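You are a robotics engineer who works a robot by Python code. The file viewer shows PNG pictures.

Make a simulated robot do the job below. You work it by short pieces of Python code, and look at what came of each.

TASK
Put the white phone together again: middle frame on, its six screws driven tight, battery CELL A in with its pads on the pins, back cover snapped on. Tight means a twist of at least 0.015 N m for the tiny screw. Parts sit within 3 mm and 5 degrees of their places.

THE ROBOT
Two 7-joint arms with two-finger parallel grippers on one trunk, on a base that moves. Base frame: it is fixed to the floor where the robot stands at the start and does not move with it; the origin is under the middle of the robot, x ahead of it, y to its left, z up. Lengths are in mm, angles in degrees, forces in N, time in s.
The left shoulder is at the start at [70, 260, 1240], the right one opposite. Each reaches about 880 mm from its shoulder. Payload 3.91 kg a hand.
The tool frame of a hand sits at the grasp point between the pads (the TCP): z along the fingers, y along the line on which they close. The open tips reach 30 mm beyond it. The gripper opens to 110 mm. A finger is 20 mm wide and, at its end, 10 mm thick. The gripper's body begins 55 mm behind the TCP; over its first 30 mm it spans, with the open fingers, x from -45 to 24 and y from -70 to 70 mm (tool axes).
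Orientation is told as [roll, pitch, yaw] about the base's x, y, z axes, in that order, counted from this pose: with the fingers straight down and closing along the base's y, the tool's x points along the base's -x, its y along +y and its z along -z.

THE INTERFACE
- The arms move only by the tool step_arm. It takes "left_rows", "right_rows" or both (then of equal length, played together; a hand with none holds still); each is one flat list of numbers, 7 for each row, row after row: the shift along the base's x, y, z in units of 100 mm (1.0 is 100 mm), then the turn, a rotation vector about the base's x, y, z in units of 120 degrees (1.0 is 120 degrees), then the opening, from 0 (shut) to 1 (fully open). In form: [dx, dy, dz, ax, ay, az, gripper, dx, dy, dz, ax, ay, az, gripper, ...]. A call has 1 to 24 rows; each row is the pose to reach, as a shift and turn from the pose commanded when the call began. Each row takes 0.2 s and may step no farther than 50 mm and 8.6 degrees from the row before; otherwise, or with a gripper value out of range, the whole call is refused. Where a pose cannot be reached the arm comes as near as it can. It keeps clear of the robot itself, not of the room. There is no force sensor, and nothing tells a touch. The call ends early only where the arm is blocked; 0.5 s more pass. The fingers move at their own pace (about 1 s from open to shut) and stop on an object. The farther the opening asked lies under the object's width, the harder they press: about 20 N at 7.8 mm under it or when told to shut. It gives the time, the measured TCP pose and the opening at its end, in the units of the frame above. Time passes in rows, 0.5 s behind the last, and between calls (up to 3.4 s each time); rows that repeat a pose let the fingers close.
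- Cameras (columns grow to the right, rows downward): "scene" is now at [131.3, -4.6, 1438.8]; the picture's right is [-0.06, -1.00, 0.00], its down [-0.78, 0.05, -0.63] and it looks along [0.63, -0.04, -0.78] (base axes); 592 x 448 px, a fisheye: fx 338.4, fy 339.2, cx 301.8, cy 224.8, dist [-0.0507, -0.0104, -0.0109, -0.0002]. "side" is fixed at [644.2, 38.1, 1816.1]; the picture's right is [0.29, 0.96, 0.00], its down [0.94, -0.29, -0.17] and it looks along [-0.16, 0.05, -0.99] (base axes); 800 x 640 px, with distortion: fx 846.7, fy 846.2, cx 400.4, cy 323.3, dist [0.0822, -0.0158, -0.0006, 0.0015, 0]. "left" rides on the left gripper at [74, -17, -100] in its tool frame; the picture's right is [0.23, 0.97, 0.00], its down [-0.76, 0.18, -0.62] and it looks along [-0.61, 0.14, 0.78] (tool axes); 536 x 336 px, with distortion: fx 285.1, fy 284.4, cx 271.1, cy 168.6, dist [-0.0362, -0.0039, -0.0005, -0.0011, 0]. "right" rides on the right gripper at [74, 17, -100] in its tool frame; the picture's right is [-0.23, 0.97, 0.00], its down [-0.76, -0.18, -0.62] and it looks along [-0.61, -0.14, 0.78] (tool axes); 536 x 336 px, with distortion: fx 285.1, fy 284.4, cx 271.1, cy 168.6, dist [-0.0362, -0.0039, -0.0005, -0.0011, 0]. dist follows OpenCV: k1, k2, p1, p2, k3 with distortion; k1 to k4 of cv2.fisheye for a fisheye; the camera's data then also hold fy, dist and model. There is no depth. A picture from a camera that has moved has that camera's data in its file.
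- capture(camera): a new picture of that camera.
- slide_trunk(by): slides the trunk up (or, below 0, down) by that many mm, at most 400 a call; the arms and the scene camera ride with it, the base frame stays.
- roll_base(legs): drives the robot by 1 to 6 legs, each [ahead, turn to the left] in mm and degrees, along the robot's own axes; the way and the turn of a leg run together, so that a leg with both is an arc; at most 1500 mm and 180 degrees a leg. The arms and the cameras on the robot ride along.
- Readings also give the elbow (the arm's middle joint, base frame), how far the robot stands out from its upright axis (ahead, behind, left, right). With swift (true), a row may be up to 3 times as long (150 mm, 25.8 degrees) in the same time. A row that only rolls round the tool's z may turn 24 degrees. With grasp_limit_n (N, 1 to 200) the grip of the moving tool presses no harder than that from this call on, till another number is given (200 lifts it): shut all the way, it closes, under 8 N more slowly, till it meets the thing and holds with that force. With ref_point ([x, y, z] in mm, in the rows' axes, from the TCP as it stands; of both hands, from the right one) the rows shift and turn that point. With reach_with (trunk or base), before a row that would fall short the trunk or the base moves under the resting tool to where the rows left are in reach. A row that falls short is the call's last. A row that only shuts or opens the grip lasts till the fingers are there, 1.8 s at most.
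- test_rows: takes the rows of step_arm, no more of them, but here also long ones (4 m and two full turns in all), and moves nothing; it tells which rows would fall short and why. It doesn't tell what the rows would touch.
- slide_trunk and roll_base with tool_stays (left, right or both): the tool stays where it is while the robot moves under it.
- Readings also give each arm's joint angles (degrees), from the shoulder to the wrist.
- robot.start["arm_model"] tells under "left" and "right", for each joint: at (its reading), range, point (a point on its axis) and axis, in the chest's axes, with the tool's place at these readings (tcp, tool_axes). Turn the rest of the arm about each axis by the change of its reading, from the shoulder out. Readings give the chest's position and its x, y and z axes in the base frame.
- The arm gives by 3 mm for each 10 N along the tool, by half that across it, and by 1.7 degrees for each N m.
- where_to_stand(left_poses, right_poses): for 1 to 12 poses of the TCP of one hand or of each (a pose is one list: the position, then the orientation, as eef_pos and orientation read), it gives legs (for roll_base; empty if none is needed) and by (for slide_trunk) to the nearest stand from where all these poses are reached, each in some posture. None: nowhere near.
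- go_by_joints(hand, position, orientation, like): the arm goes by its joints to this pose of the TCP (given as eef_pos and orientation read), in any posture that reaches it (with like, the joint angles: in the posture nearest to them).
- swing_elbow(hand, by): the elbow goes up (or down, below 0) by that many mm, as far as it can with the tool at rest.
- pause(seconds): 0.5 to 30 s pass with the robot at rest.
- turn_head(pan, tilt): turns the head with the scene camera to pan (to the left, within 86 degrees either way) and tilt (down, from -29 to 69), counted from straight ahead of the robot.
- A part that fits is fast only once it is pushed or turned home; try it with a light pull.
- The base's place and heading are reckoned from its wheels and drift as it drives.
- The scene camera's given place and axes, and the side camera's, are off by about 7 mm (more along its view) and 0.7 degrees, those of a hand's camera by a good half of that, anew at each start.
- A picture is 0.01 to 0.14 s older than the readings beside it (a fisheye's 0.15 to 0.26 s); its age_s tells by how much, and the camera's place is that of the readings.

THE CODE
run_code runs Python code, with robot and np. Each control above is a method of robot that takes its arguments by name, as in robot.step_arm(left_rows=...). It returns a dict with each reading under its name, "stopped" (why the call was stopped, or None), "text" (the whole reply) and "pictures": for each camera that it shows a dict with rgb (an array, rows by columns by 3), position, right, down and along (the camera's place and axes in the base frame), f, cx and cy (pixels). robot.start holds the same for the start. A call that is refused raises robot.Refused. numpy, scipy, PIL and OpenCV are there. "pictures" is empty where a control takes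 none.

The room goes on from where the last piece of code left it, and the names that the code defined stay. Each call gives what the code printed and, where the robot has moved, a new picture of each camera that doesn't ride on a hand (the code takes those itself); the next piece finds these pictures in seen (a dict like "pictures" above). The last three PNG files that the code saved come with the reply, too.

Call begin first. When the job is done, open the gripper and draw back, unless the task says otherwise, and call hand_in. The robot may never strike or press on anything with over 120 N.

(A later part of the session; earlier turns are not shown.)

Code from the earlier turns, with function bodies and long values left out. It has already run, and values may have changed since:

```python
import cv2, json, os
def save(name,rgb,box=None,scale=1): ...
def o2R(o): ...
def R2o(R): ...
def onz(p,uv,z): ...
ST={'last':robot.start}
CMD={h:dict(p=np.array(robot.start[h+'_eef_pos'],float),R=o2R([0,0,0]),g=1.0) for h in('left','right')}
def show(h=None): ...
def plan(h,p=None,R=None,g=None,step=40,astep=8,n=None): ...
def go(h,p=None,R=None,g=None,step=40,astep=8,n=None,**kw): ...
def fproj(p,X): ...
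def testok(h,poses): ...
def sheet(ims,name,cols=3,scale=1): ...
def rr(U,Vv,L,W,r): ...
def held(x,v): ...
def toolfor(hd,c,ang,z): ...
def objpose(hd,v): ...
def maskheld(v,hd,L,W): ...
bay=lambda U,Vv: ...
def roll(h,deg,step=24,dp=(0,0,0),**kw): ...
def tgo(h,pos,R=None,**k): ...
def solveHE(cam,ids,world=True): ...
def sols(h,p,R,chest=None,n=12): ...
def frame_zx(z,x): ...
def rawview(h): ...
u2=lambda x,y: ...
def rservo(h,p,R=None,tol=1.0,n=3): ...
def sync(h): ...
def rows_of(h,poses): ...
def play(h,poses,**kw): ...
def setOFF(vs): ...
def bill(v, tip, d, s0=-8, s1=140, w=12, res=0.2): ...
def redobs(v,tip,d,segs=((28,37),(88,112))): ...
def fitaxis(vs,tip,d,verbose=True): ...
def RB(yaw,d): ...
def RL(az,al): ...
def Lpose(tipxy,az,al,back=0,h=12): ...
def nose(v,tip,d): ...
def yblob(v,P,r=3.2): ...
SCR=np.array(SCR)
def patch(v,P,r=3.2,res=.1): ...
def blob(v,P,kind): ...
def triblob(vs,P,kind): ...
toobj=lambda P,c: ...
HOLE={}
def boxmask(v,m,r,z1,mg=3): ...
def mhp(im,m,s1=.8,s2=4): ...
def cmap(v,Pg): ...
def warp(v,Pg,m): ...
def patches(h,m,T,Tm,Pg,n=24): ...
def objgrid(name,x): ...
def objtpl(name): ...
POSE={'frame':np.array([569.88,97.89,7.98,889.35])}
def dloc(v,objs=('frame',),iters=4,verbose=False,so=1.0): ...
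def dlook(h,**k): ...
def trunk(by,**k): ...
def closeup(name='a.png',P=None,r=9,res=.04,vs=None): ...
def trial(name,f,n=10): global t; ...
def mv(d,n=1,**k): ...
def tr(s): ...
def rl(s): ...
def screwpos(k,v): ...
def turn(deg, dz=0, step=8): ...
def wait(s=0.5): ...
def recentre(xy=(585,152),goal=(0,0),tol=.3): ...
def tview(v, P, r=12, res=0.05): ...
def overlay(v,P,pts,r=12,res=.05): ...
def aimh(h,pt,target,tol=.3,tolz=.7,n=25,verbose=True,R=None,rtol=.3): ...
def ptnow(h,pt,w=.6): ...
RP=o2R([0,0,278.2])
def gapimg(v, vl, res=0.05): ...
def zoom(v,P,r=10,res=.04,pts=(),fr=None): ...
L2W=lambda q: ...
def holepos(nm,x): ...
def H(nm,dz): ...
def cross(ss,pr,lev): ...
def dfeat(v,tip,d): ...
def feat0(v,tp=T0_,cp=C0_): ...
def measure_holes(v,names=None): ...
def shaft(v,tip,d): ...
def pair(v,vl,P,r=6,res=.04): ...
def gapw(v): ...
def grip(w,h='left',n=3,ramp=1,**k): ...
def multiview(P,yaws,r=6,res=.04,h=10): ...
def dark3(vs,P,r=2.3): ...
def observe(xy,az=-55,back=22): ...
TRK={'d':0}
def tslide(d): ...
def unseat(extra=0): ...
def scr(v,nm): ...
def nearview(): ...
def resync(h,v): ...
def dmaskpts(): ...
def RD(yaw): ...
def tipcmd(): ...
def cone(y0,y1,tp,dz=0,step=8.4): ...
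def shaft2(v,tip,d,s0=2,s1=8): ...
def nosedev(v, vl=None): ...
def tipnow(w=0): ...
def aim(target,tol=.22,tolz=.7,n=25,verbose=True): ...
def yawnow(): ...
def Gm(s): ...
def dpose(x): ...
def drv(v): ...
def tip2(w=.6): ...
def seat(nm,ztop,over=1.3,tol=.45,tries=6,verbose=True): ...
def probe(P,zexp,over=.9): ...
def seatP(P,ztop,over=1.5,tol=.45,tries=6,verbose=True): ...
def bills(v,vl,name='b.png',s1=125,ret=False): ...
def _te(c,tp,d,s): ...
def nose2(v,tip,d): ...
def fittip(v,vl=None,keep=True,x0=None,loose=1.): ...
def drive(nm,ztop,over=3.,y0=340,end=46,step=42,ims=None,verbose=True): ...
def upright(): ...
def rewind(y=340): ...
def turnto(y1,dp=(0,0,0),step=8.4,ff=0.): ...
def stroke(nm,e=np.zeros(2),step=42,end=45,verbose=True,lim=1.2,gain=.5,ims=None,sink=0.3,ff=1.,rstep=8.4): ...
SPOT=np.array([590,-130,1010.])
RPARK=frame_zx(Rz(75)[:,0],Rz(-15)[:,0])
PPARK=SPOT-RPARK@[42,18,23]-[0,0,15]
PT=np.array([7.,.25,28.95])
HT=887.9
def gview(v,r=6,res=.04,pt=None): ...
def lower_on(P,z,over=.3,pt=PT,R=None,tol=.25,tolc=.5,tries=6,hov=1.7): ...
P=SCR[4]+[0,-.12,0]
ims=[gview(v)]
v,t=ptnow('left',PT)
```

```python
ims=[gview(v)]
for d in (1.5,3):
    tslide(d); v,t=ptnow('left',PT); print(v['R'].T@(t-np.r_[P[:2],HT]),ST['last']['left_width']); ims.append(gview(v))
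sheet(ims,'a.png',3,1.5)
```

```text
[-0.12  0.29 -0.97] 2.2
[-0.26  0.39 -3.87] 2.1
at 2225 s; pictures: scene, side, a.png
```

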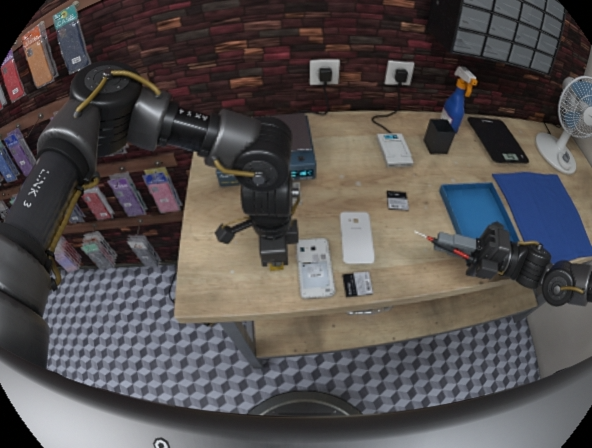

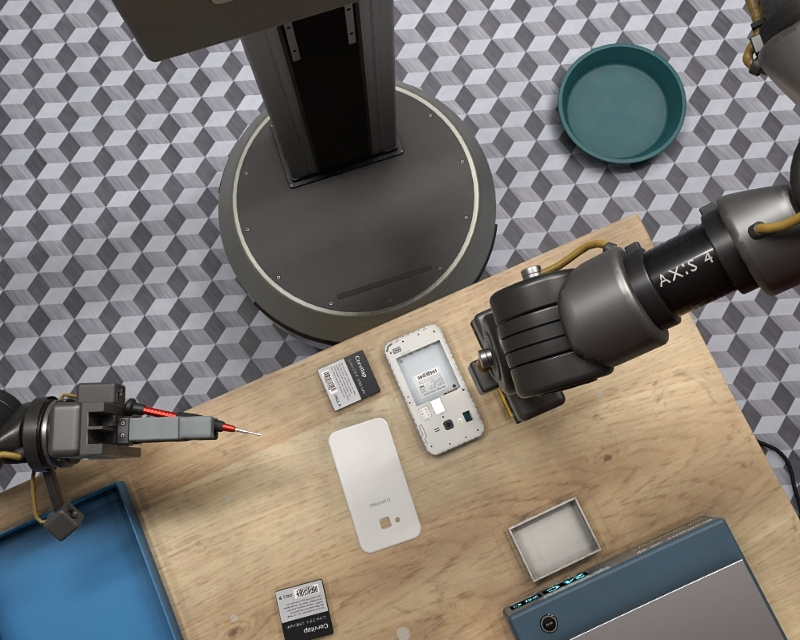

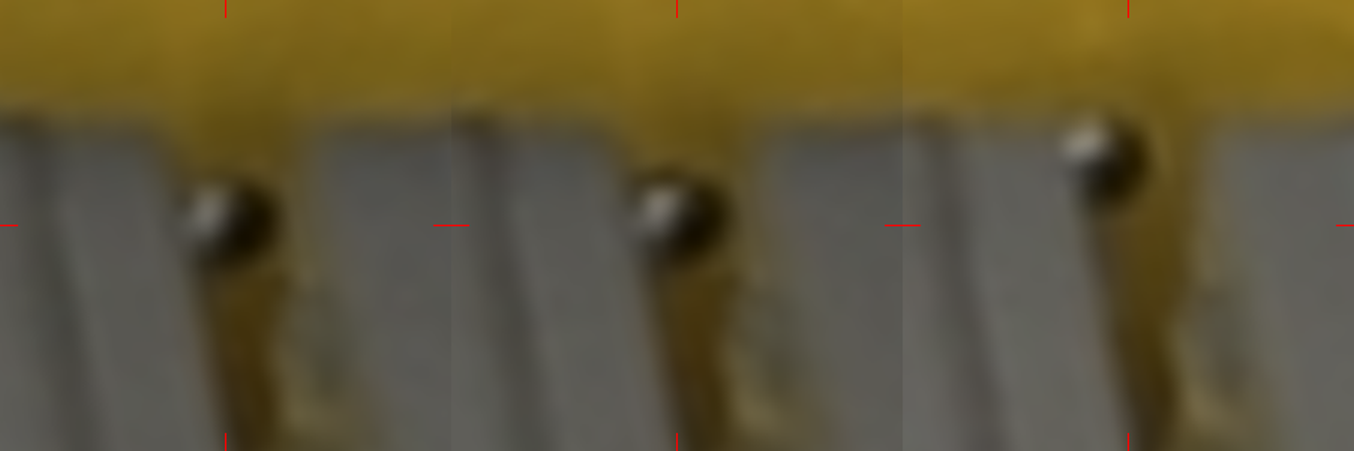

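```python
PT=np.array([7.,.42,28.95])
tslide(-TRK['d']); go('left',CMD['left']['p']+[0,0,2]); print(grip(5.6,'left',n=4))
v,t=lower_on(P,HT,over=2.0,pt=PT,R=RP,tolc=.3); ims=[gview(v)]
print(grip(2.3,'left',n=5,grasp_limit_n=3)); v,t=ptnow('left',PT); print(v['R'].T@(t-np.r_[P[:2],HT]),ST['last']['left_width']); ims.append(gview(v))
sheet(ims,'a.png',2,1.5)
```

```text
6.2
lowered [-0.03 -0.06  0.03] 887.87
2.6
[-0.25  0.18  0.04] 2.6
at 2245 s; pictures: scene, side, a.png
```

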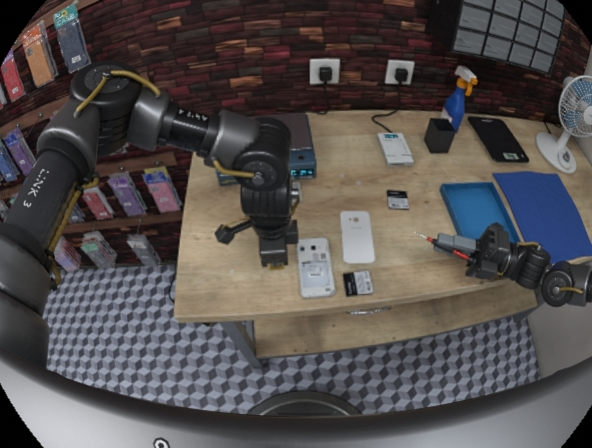

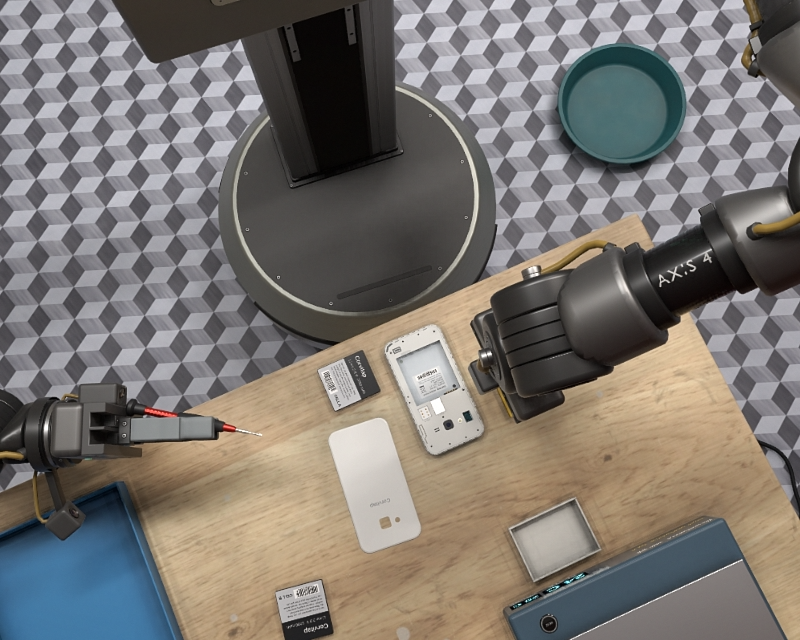

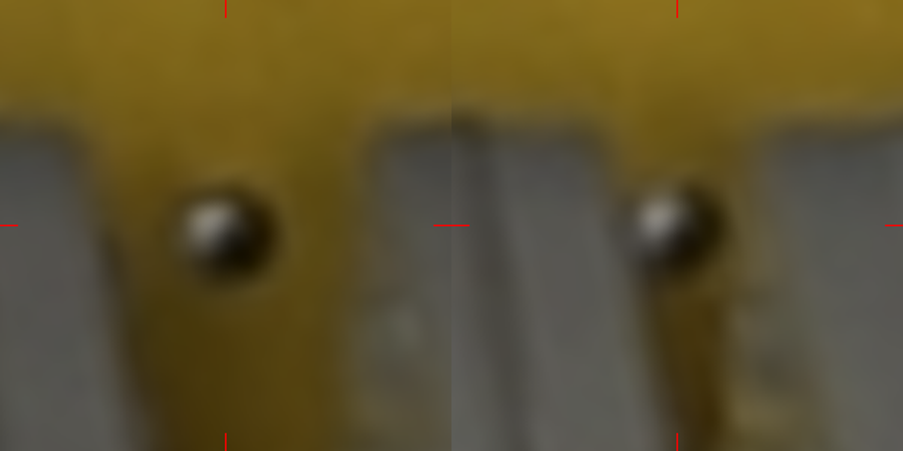

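```python
ims=[gview(v)]
for d in (2,1.5,3):
    tslide(d); v,t=ptnow('left',PT); print(v['R'].T@(t-np.r_[P[:2],HT]),ST['last']['left_width']); ims.append(gview(v))
sheet(ims,'a.png',4,1.2)
```

```text
[-0.34 -0.28  0.03] 2.6
[-0.55 -0.15 -0.86] 2.6
[-0.37  0.06 -4.05] 2.6
at 2249 s; pictures: scene, side, a.png
```

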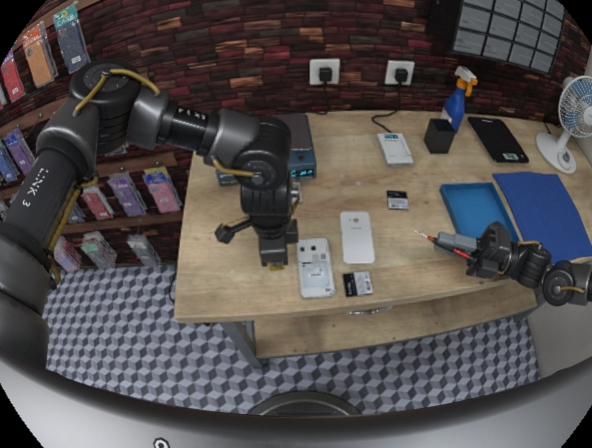

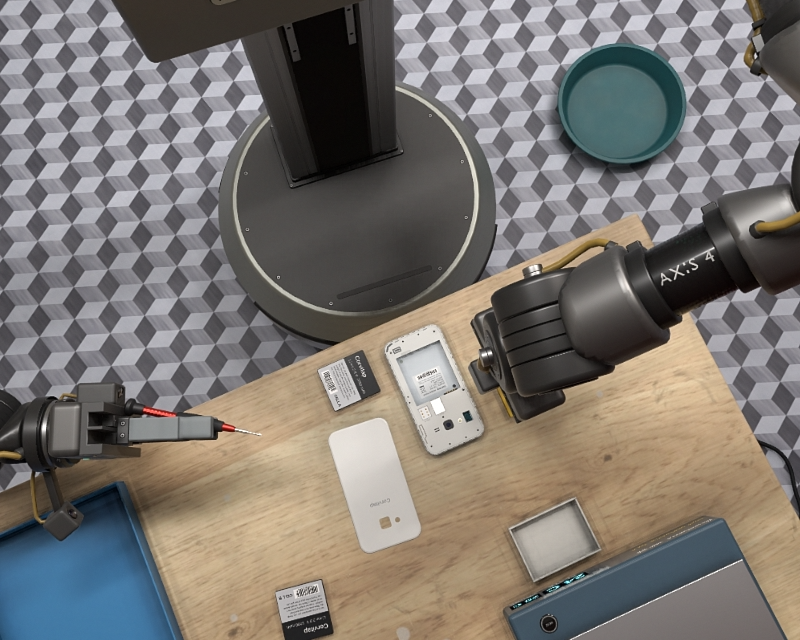

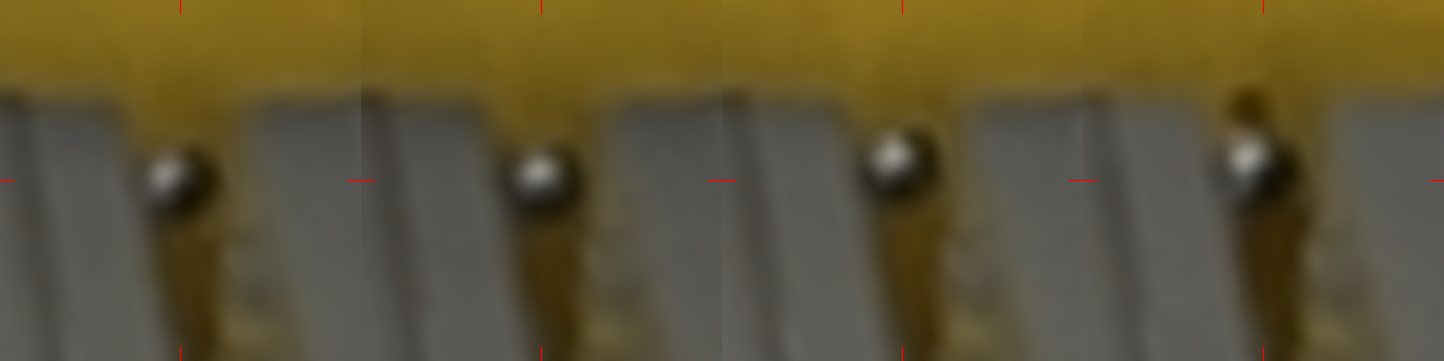

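```python
wait(3); v,t=ptnow('left',PT); ims=[gview(v)]
go('left',CMD['left']['p']+[0,0,10],step=4); tslide(-TRK['d'])
go('left',CMD['left']['p']+[0,0,20],step=8); v,t=ptnow('left',PT); ims.append(gview(v)); print(ST['last']['left_width'])
RI=o2R([0,0,180]); PI=SPOT+[8,0,0]-RI@PT
print(tgo('left',[590,120,1040],o2R([0,0,229]),step=15,astep=5), tgo('left',PI+[0,60,0],RI,step=15,astep=5), tgo('left',PI,RI,step=15))
wait(.7); vl=rawview('left'); vr=rawview('right'); ims.append(gview(vl)); show()
sheet(ims,'a.png',3,1.2)
save('b.png',vr['rgb'],None,2)
save('c.png',zoom(vr,vl['p']+vl['R']@PT,16,.04)[0])
```

```text
2.6
skip [ 591.    -69.58 1038.95] left hand would fall short: row 6, 7 (row 6: joint 2, 5 at its end (1 is at the shoulder); short by 11.0 mm and 2.0 degrees; no clear posture reaches the last pose from here; it does with the tool turned by [-11.0, -11.0, 0.0] degrees about the base axes; with
skip [ 591.   -129.58 1038.95] left hand would fall short: row 5, 6, 7 (row 5: joint 2, 5 at its end (1 is at the shoulder); short by 28.0 mm and 6.0 degrees; no clear posture reaches the last pose from here; it does with the tool turned by [-21.0, -21.0, 0.0] degrees about the base axes; w
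True False False
left t 2258.8 pos [587.6, 119.6, 1042.9] ori [0.0, 0.2, -130.8] w 2.6 cmd [ 590.  120. 1040.] [   0.    0. -131.] J [107.3, -2.5, -116.1, 97.4, -61.4, 13.8, 56.6]
right t 2258.8 pos [547.4, -148.3, 1012.7] ori [-90.0, 0.3, 165.4] w 11.5 cmd [ 543.48 -141.35 1013.  ] [-90.   0. 165.] J [51.8, 69.4, -103.2, 106.7, 22.7, 40.0, -33.7]
at 2259 s; pictures: scene, side, a.png, b.png, c.png
```

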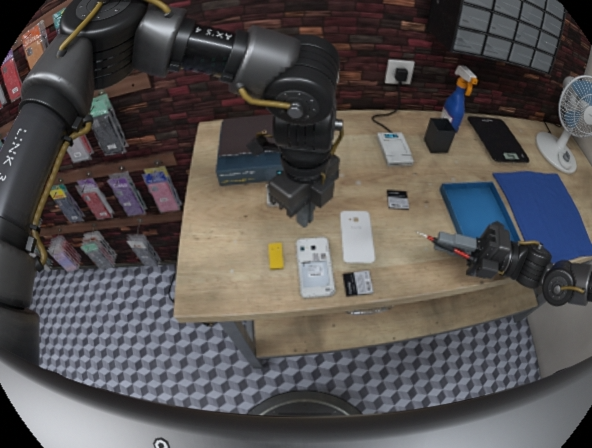

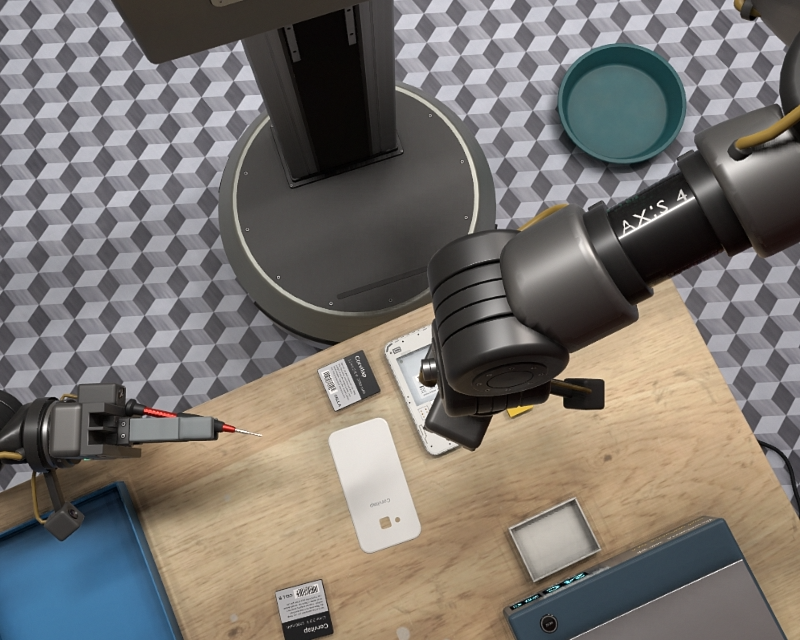

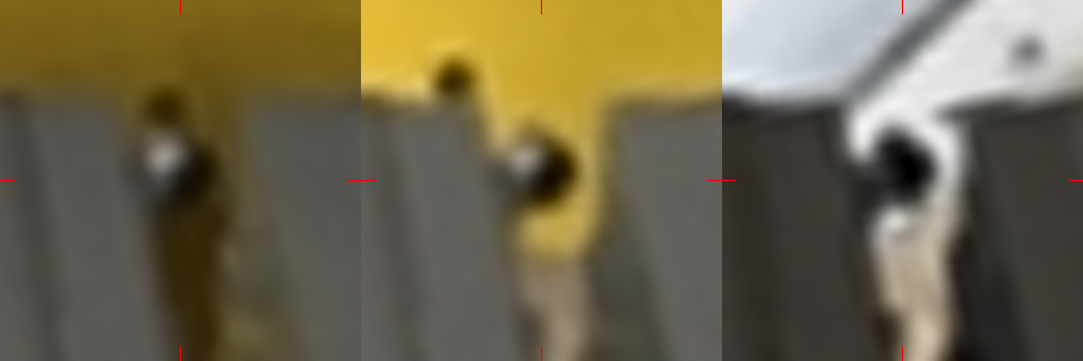

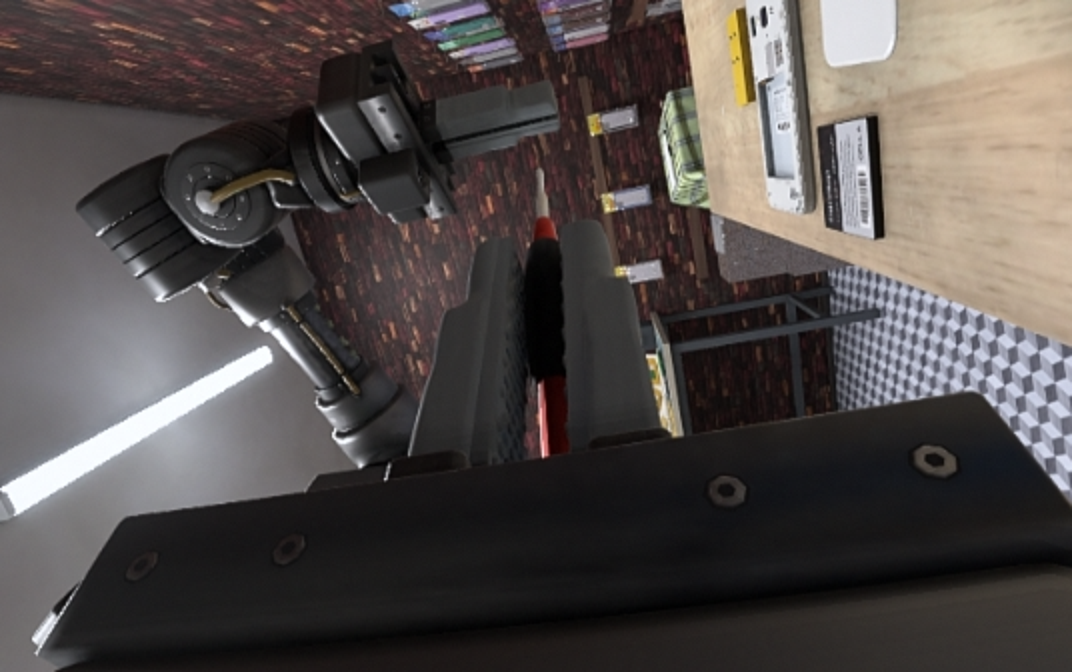

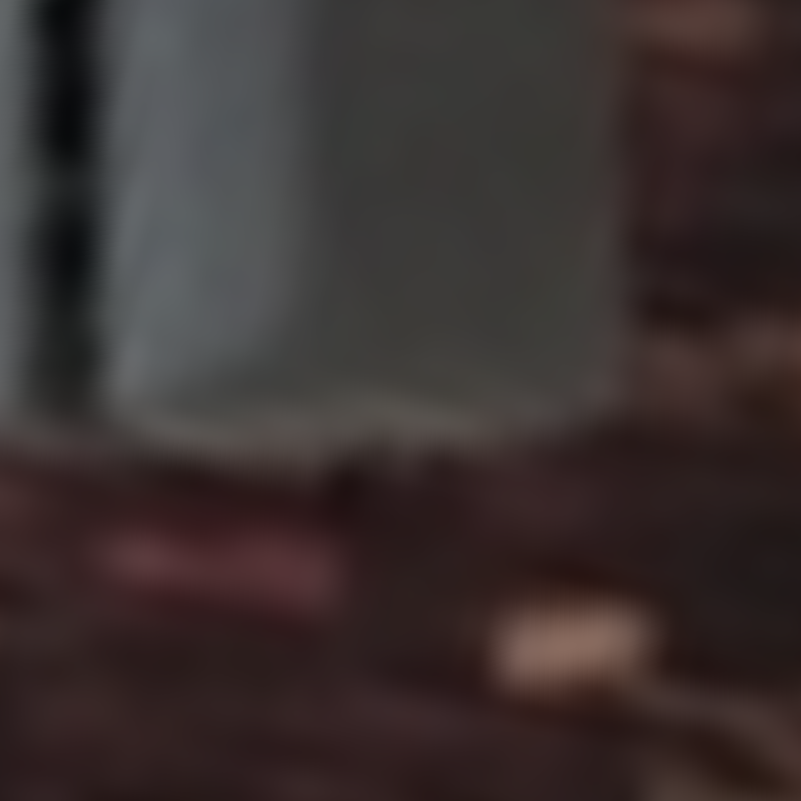

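```python
print(tgo('left',[590,120,1040],RI,astep=5))
PINS=np.array([542.5,108.7,988.])
print(tgo('right',PINS-[0,70,0],RPARK), tgo('right',PINS,RPARK,step=20))
wait(.7); vl=rawview('left'); vr=rawview('right'); show()
save('a.png',gview(vl),None,1.5)
save('b.png',vr['rgb'],None,2)
save('c.png',zoom(vr,vl['p']+vl['R']@[2,0,29],16,.04)[0])
```

```text
True
True True
left t 2264.7 pos [588.2, 117.8, 1042.5] ori [-0.3, 0.1, -179.7] w 2.6 cmd [ 590.  120. 1040.] [  0.   0. 180.] J [110.8, -4.7, -122.1, 98.0, -54.2, 16.1, 10.1]
right t 2264.7 pos [545.2, 102.3, 985.6] ori [-90.0, 0.3, 165.4] w 11.2 cmd [542.5 108.7 988. ] [-90.   0. 165.] J [48.1, 38.3, -101.2, 108.8, 21.2, 7.9, -43.1]
at 2265 s; pictures: scene, side, a.png, b.png, c.png
```

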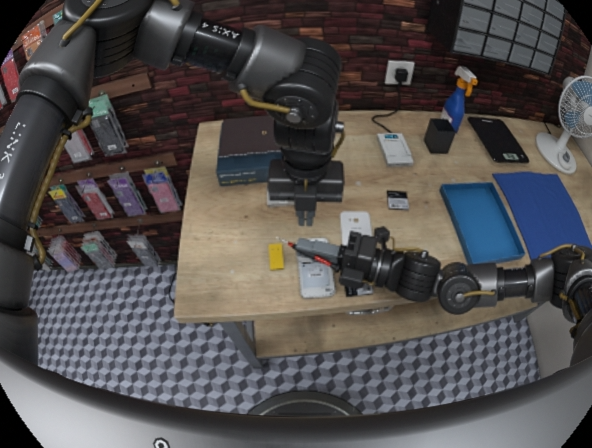

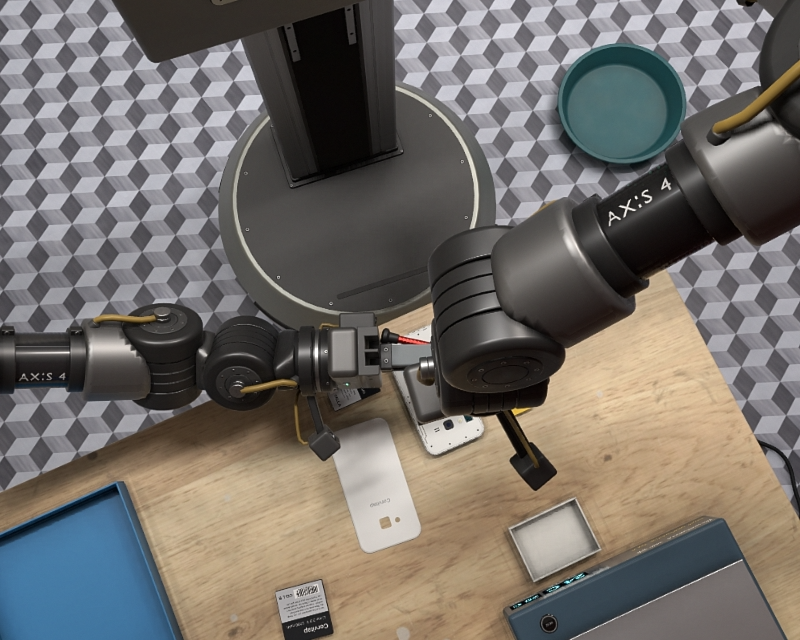

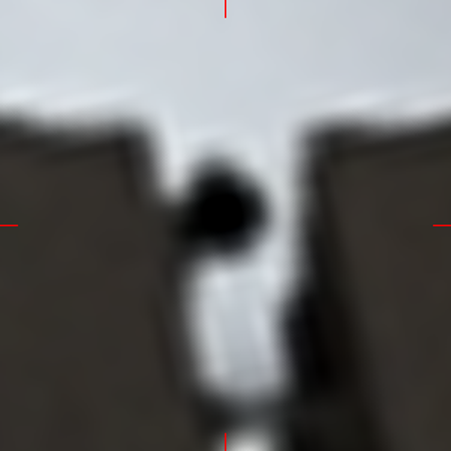

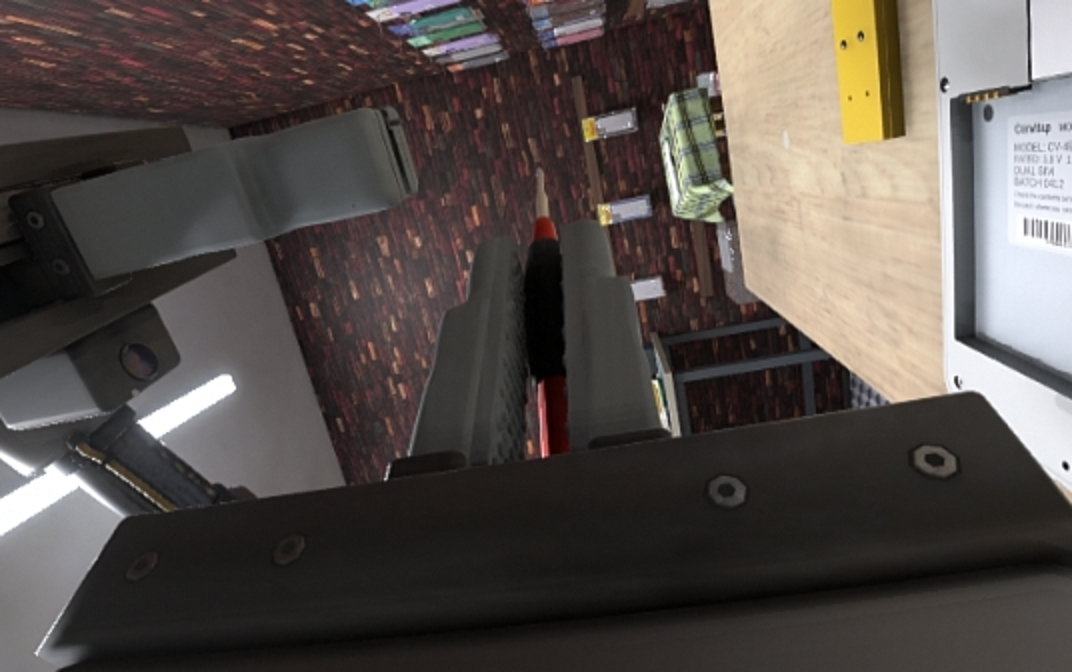

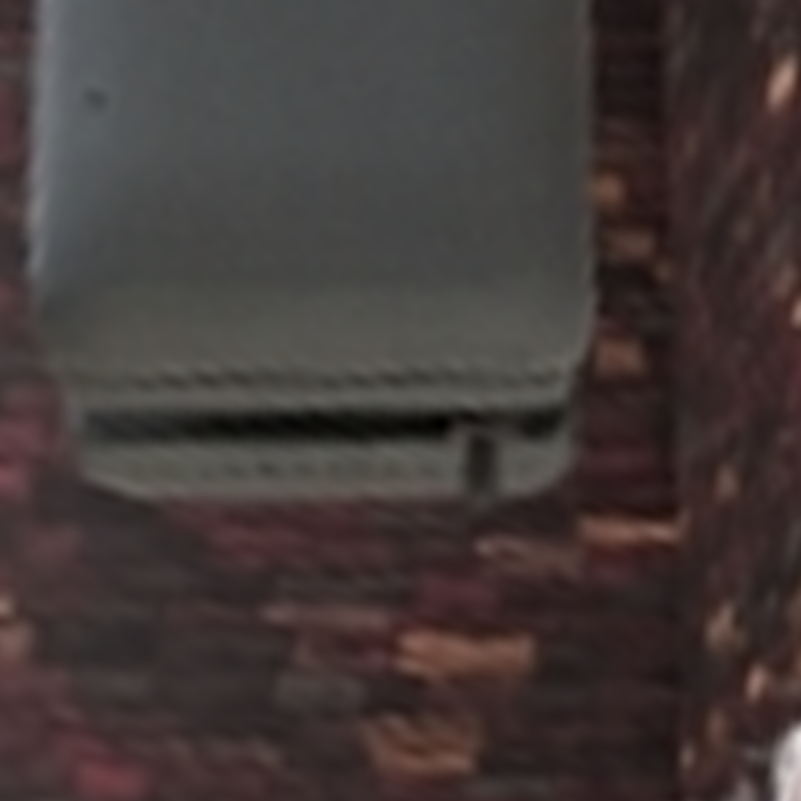

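```python
print(tgo('right',PINS+[0,-150,25],RPARK))
PS=np.array([7.75,.33,32.2]); nm='MR'; RM=o2R([0,0,277.3])
H0=holepos(nm,POSE['frame'])
print(tgo('left',[585,100,980],o2R([0,0,229]),step=15,astep=6), tgo('left',H0+[0,0,14]-RM@PS,RM,step=12,astep=6))
v,t=aimh('left',PS,lambda v:holepos(nm,v['obj']['frame'])+[0,0,8],tol=.5,tolz=.8,R=RM)
def holeblob(v,P,r=1.7):
    im,A_,B_,e1,e2,ok=patch(v,P,3,.05);g_=im.astype(float).mean(2);rr_=np.hypot(A_,B_);bg=np.percentile(g_[rr_<2.4],80);c=np.zeros(2)
    for i in range(4):
        w=np.clip(1-g_/bg-.3,0,None)*(np.hypot(A_-c[0],B_-c[1])<r*.8);c=np.array([(w*A_).sum(),(w*B_).sum()])/w.sum()
    return onz(v,fproj(v,P+e1*c[0]+e2*c[1]),P[2]),w.sum()*.0025
ims=[gview(v,8,.04)]
Hh=holepos(nm,v['obj']['frame']);Hh[2]=888.54;print('hole',Hh,holeblob(v,Hh),v['obj']['frame'],v['cnt'])
for d in (-.3,-.3,-.3,-.3,-.3,-.6,-.6,-.6,.3,.3):
    tslide(d); v,t=ptnow('left',PS,.5); print(d,v['R'].T@(t-holepos(nm,v['obj']['frame'])),t)
ims.append(gview(v,8,.04)); sheet(ims,'a.png',2,1.3); save('b.png',v['rgb'],None,2)
```

```text
True
True True
aim left 7 [576.65  69.45 898.02] err [ 0.2   0.25 -0.67] [-0.04 -0.23  0.16]
hole [576.85  69.7  888.54] (array([576.62,  69.77, 888.54]), np.float64(0.4030419664268585)) [569.26  99.12   7.26 889.35] [98, 33]
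-0.3 [-0.16 -0.25 -8.66] [576.65  69.46 898.01]
-0.3 [-0.2  -0.26 -8.66] [576.65  69.46 898.01]
-0.3 [-0.49 -0.12 -7.67] [576.84  69.18 897.02]
-0.3 [-0.5  -0.14 -7.63] [576.81  69.14 896.98]
-0.3 [-0.44 -0.15 -7.52] [576.78  69.23 896.87]
-0.6 [ 0.26  0.06 -6.35] [576.89  69.9  895.7 ]
-0.6 [ 0.24  0.05 -6.39] [576.9   69.91 895.74]
-0.6 [-0.05  0.1  -5.21] [576.97  69.62 894.56]
0.3 [-0.08 -0.65 -5.97] [576.22  69.54 895.32]
0.3 [-0.07 -0.7  -5.98] [576.19  69.48 895.33]
at 2291 s; pictures: scene, side, a.png, b.png
```

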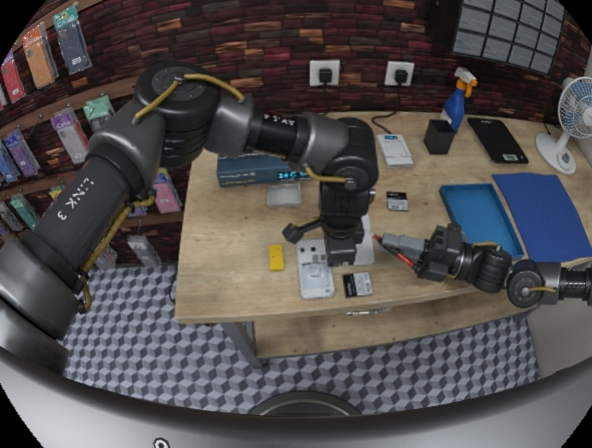

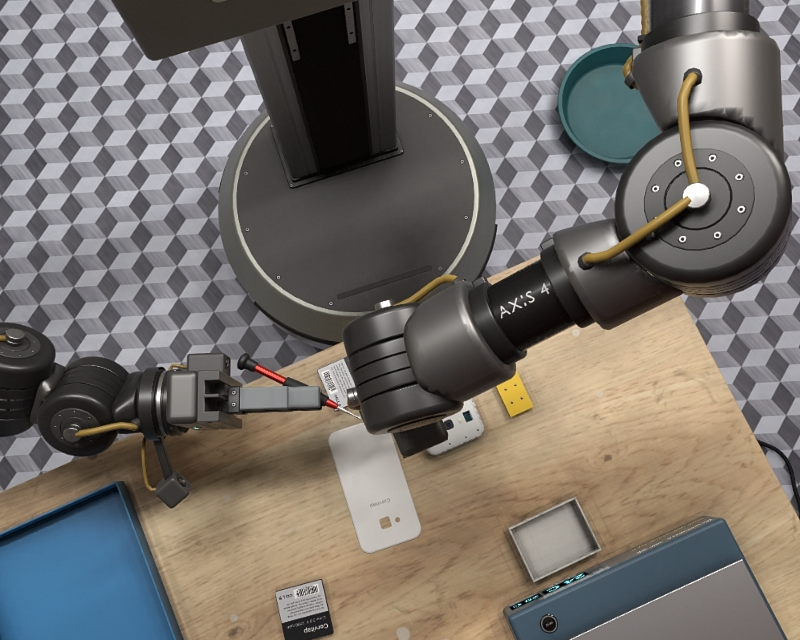

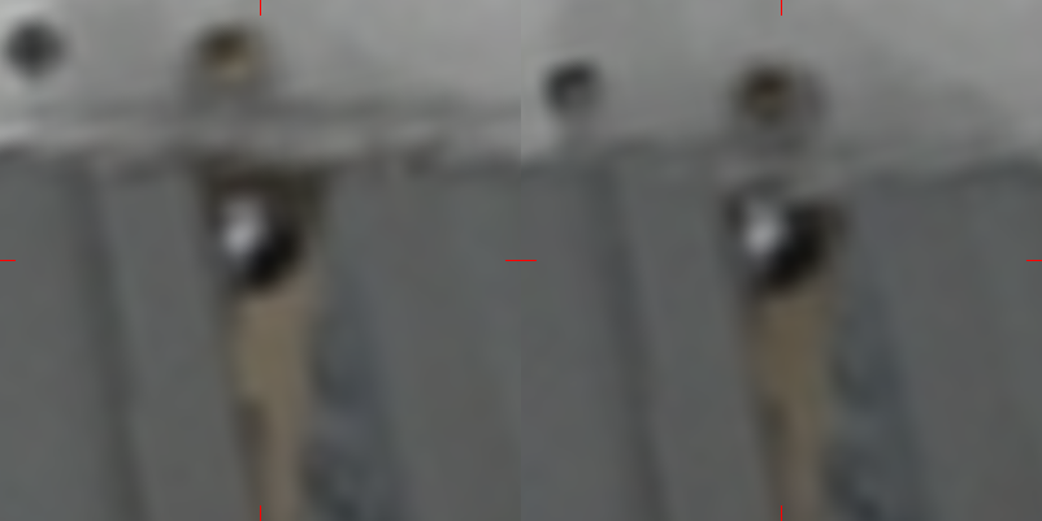

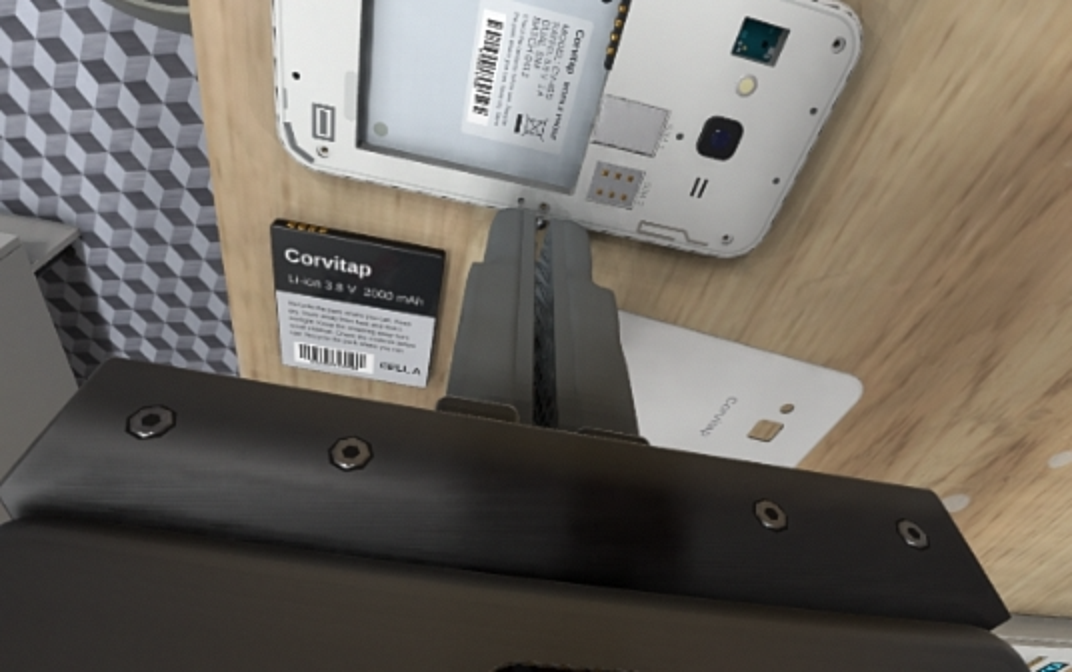

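```python
go('right',CMD['right']['p']+[-25,-50,0],step=15); print(tgo('right',PPARK+[0,-20,0],RPARK,step=25)); wait(.6)
vr=rawview('right'); show(); v,t=ptnow('left',PS); print(t)
save('a.png',vr['rgb'],None,2); save('b.png',gview(v,8,.04))
```

```text
True
left t 2294.3 pos [573.9, 60.7, 926.4] ori [-0.2, 0.2, -83.4] w 2.6 cmd [577.2   61.35 923.74] [ -0.03   0.06 -83.24] J [88.1, -11.5, -115.0, 80.6, -65.5, 2.2, 97.8]
right t 2294.3 pos [549.4, -164.4, 1011.3] ori [-90.0, 0.4, 165.4] w 11.3 cmd [ 543.48 -161.35 1013.  ] [-90.   0. 165.] J [47.6, 70.1, -98.3, 103.9, 21.4, 43.4, -33.7]
[576.16  69.41 895.32]
at 2295 s; pictures: scene, side, a.png, b.png
```

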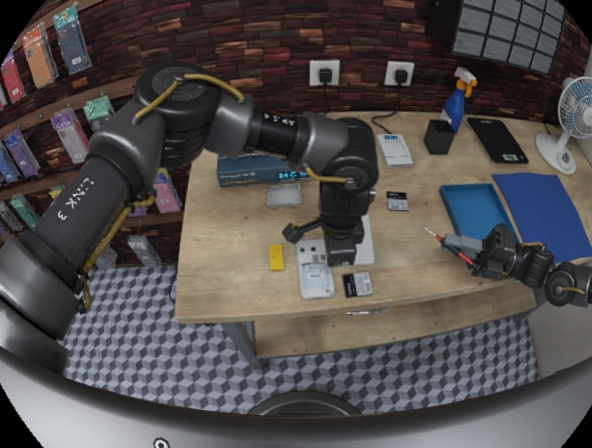

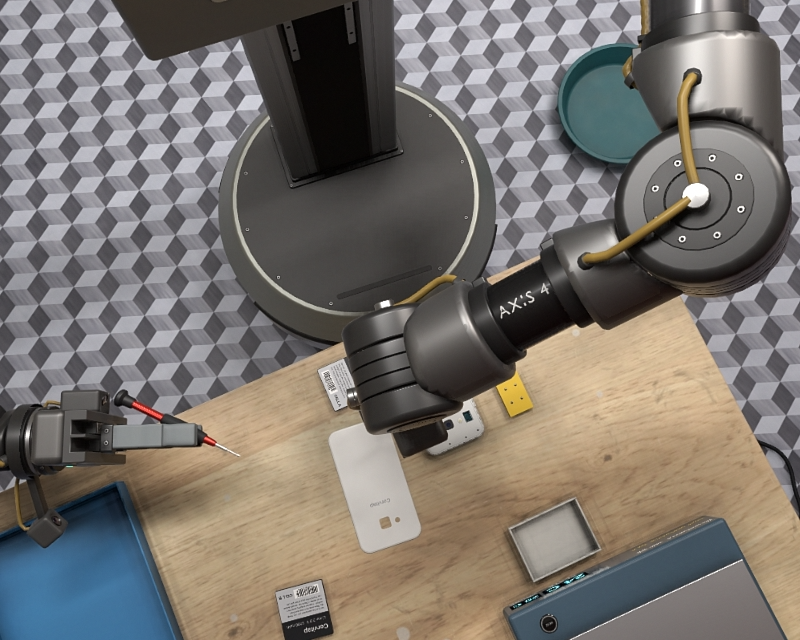

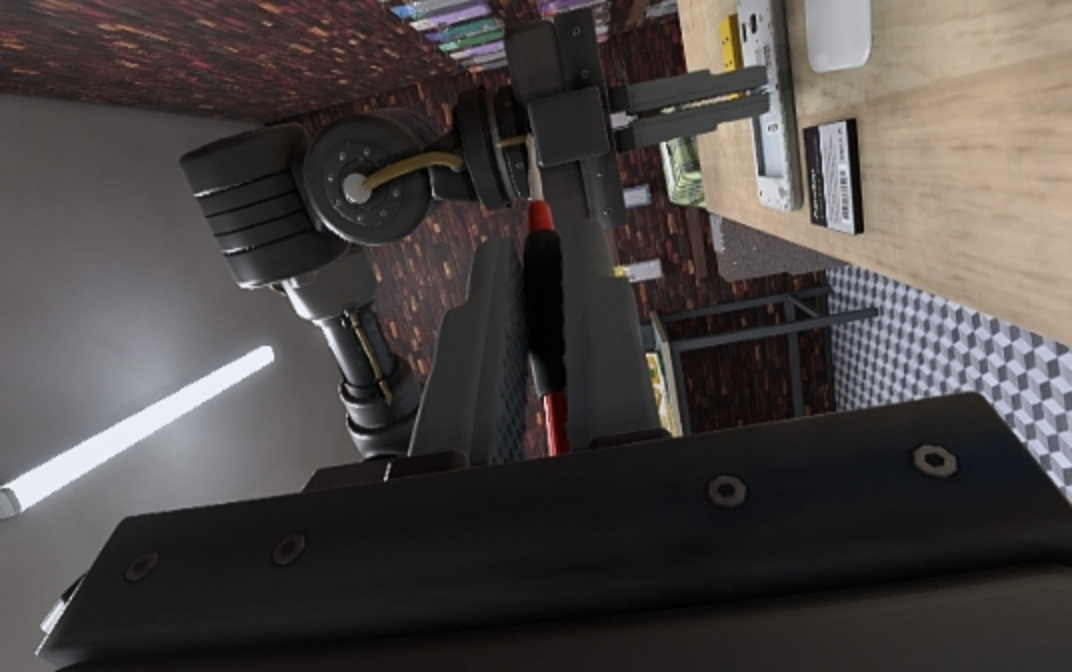

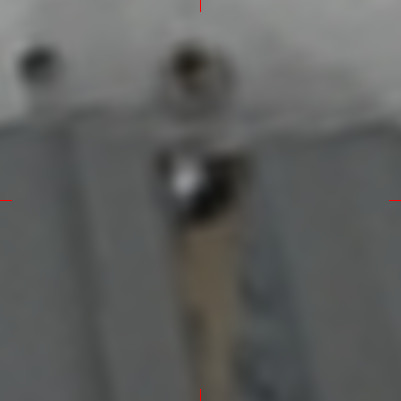

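```python
tslide(-TRK['d'])
FL=888.54; HOFF={k:np.zeros(3) for k in HOLE}; HOFF['MR']=np.array([-.1,.03,0])
def hole(v,nm): return np.r_[(holepos(nm,v['obj']['frame'])+HOFF[nm])[:2],FL]
def hunt(nm,pt,h=.9,hmax=.9,hmin=-.2,tol=.15,n=40,verbose=True):
    bs=[];log=[]
    for i in range(n+1):
        v,t=ptnow('left',pt,.55);g_=hole(v,nm);e=t-g_;log.append(v['R'].T@e*[1,1,-1]);bs.append(CMD['left']['p']-t)
        if (np.hypot(*e[:2])<tol and hmin<e[2]<hmax) or i==n: break
        b=np.median(bs[-8:],0)*.7+.3*bs[-1];d=g_+[0,0,h]+b-CMD['left']['p']
        if np.linalg.norm(d)<.62: d[2]=np.sqrt(.62**2-d[0]**2-d[1]**2)*(1 if d[2]>-.25 else -1)
        go('left',CMD['left']['p']+d,step=10)
    log=np.array(log)
    if verbose: print('hunt',i,'last',log[-1],'std',log[1:].std(0),'mean',log[1:].mean(0),'lowest',log[:,2].min())
    return v,t,log,np.array(bs)
v,t=aimh('left',PS,lambda v:hole(v,nm)+[0,0,3.0],tol=.4,tolz=.6,R=RM,rtol=.5)
PH=np.array([7.66,.33,28.65])
ims=[gview(v,5,.03,PH)]
v,t,log,bs=hunt(nm,PS,h=1.0,hmax=1.0); print(log.round(2).tolist())
ims.append(gview(v,5,.03,PH)); sheet(ims,'a.png',2,1.3)
```

```text
aim left 14 [576.98  69.48 891.81] err [-0.22  0.23 -0.27] [-0.08 -0.23  0.17]
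hunt 13 last [0.12 0.07 0.63] std [0.25 0.37 0.56] mean [-0.06 -0.03  1.03] lowest 0.07229831337319097
[[-0.23, 0.18, 3.24], [-0.53, 0.33, 2.07], [0.27, -0.44, 1.91], [0.06, -0.27, 0.73], [0.06, -0.27, 0.78], [0.04, -0.26, 0.74], [-0.2, -0.13, 0.56], [0.14, 0.23, 1.28], [-0.15, 0.28, 0.07], [-0.33, -0.26, 0.95], [-0.32, -0.3, 0.93], [-0.33, -0.27, 0.94], [0.33, 0.95, 1.82], [0.12, 0.07, 0.63]]
at 2325 s; pictures: scene, side, a.png
```

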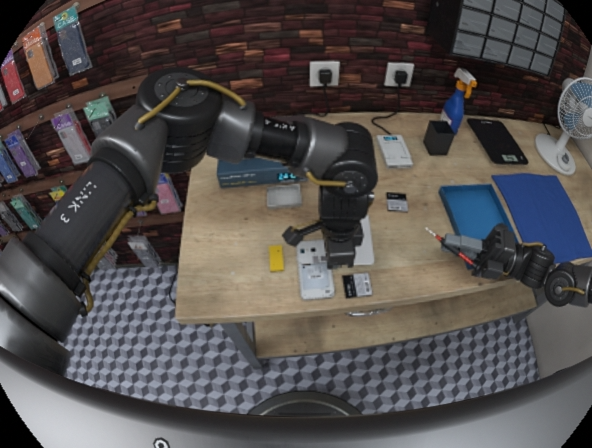

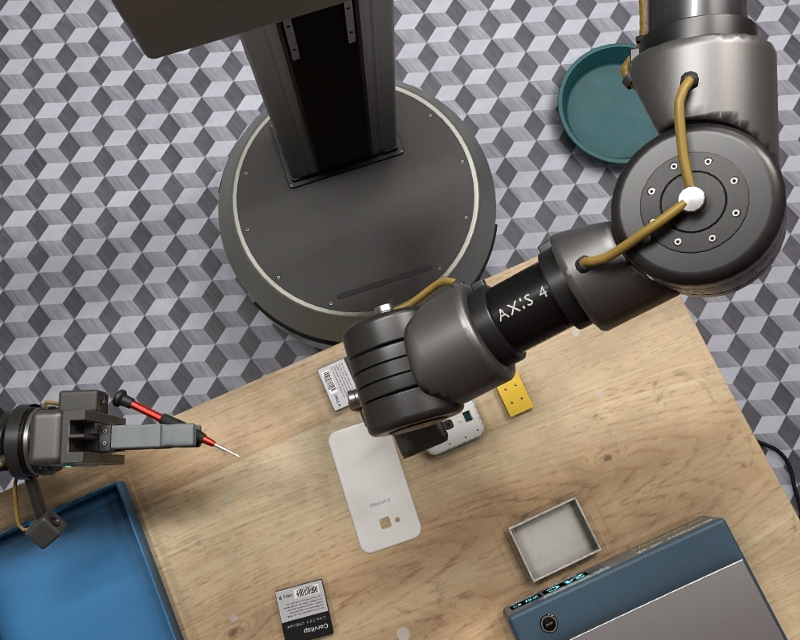

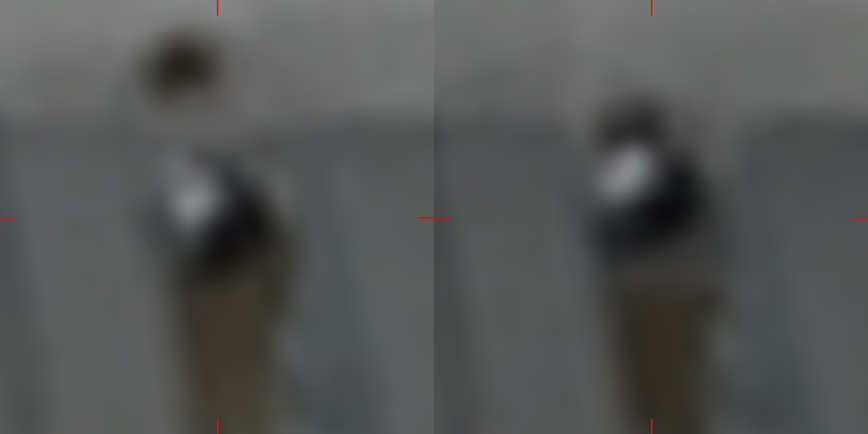

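```python
def sideview(name='c.png',back=True):
    go('left',CMD['left']['p']+[0,0,12],step=4); tslide(-TRK['d']) if abs(TRK['d'])>1e-6 else None
    y0=R2o(CMD['left']['R'])[2]%360
    assert tgo('left',[590,110,990],o2R([0,0,(y0+180)/2]),step=20,astep=6) and tgo('left',[590,120,1040],RI,step=20,astep=6)
    assert tgo('right',PINS-[0,70,0],RPARK) and tgo('right',PINS+[0,0,-6],RPARK,step=20)
    wait(.7); vl=rawview('left'); vs=[rawview('right') for i in range(3)]; vr=vs[0]
    xs=np.arange(-15,15,.04);zs=np.arange(20,38,.04);X_,Z_=np.meshgrid(xs,zs)
    P=vl['p']+np.stack([X_,0*X_+.33,Z_],-1).reshape(-1,3)@vl['R'].T;uv=fproj(vr,P).reshape(*X_.shape,2).astype(np.float32)
    im=cv2.remap(np.mean([q['rgb'] for q in vs],0).astype(np.float32),uv[...,0],uv[...,1],cv2.INTER_CUBIC)
    im=np.clip(im*2,0,255).astype(np.uint8); save(name,np.hstack([im,gview(vl,9,.04,PH)[:im.shape[0]]]),None,1.2)
    if back: assert tgo('right',PINS-[0,70,0],RPARK) and tgo('right',PPARK+[0,-20,0],RPARK)
    return vl,vr
vl,vr=sideview()
```

```text
at 2336 s; pictures: scene, side, c.png
```

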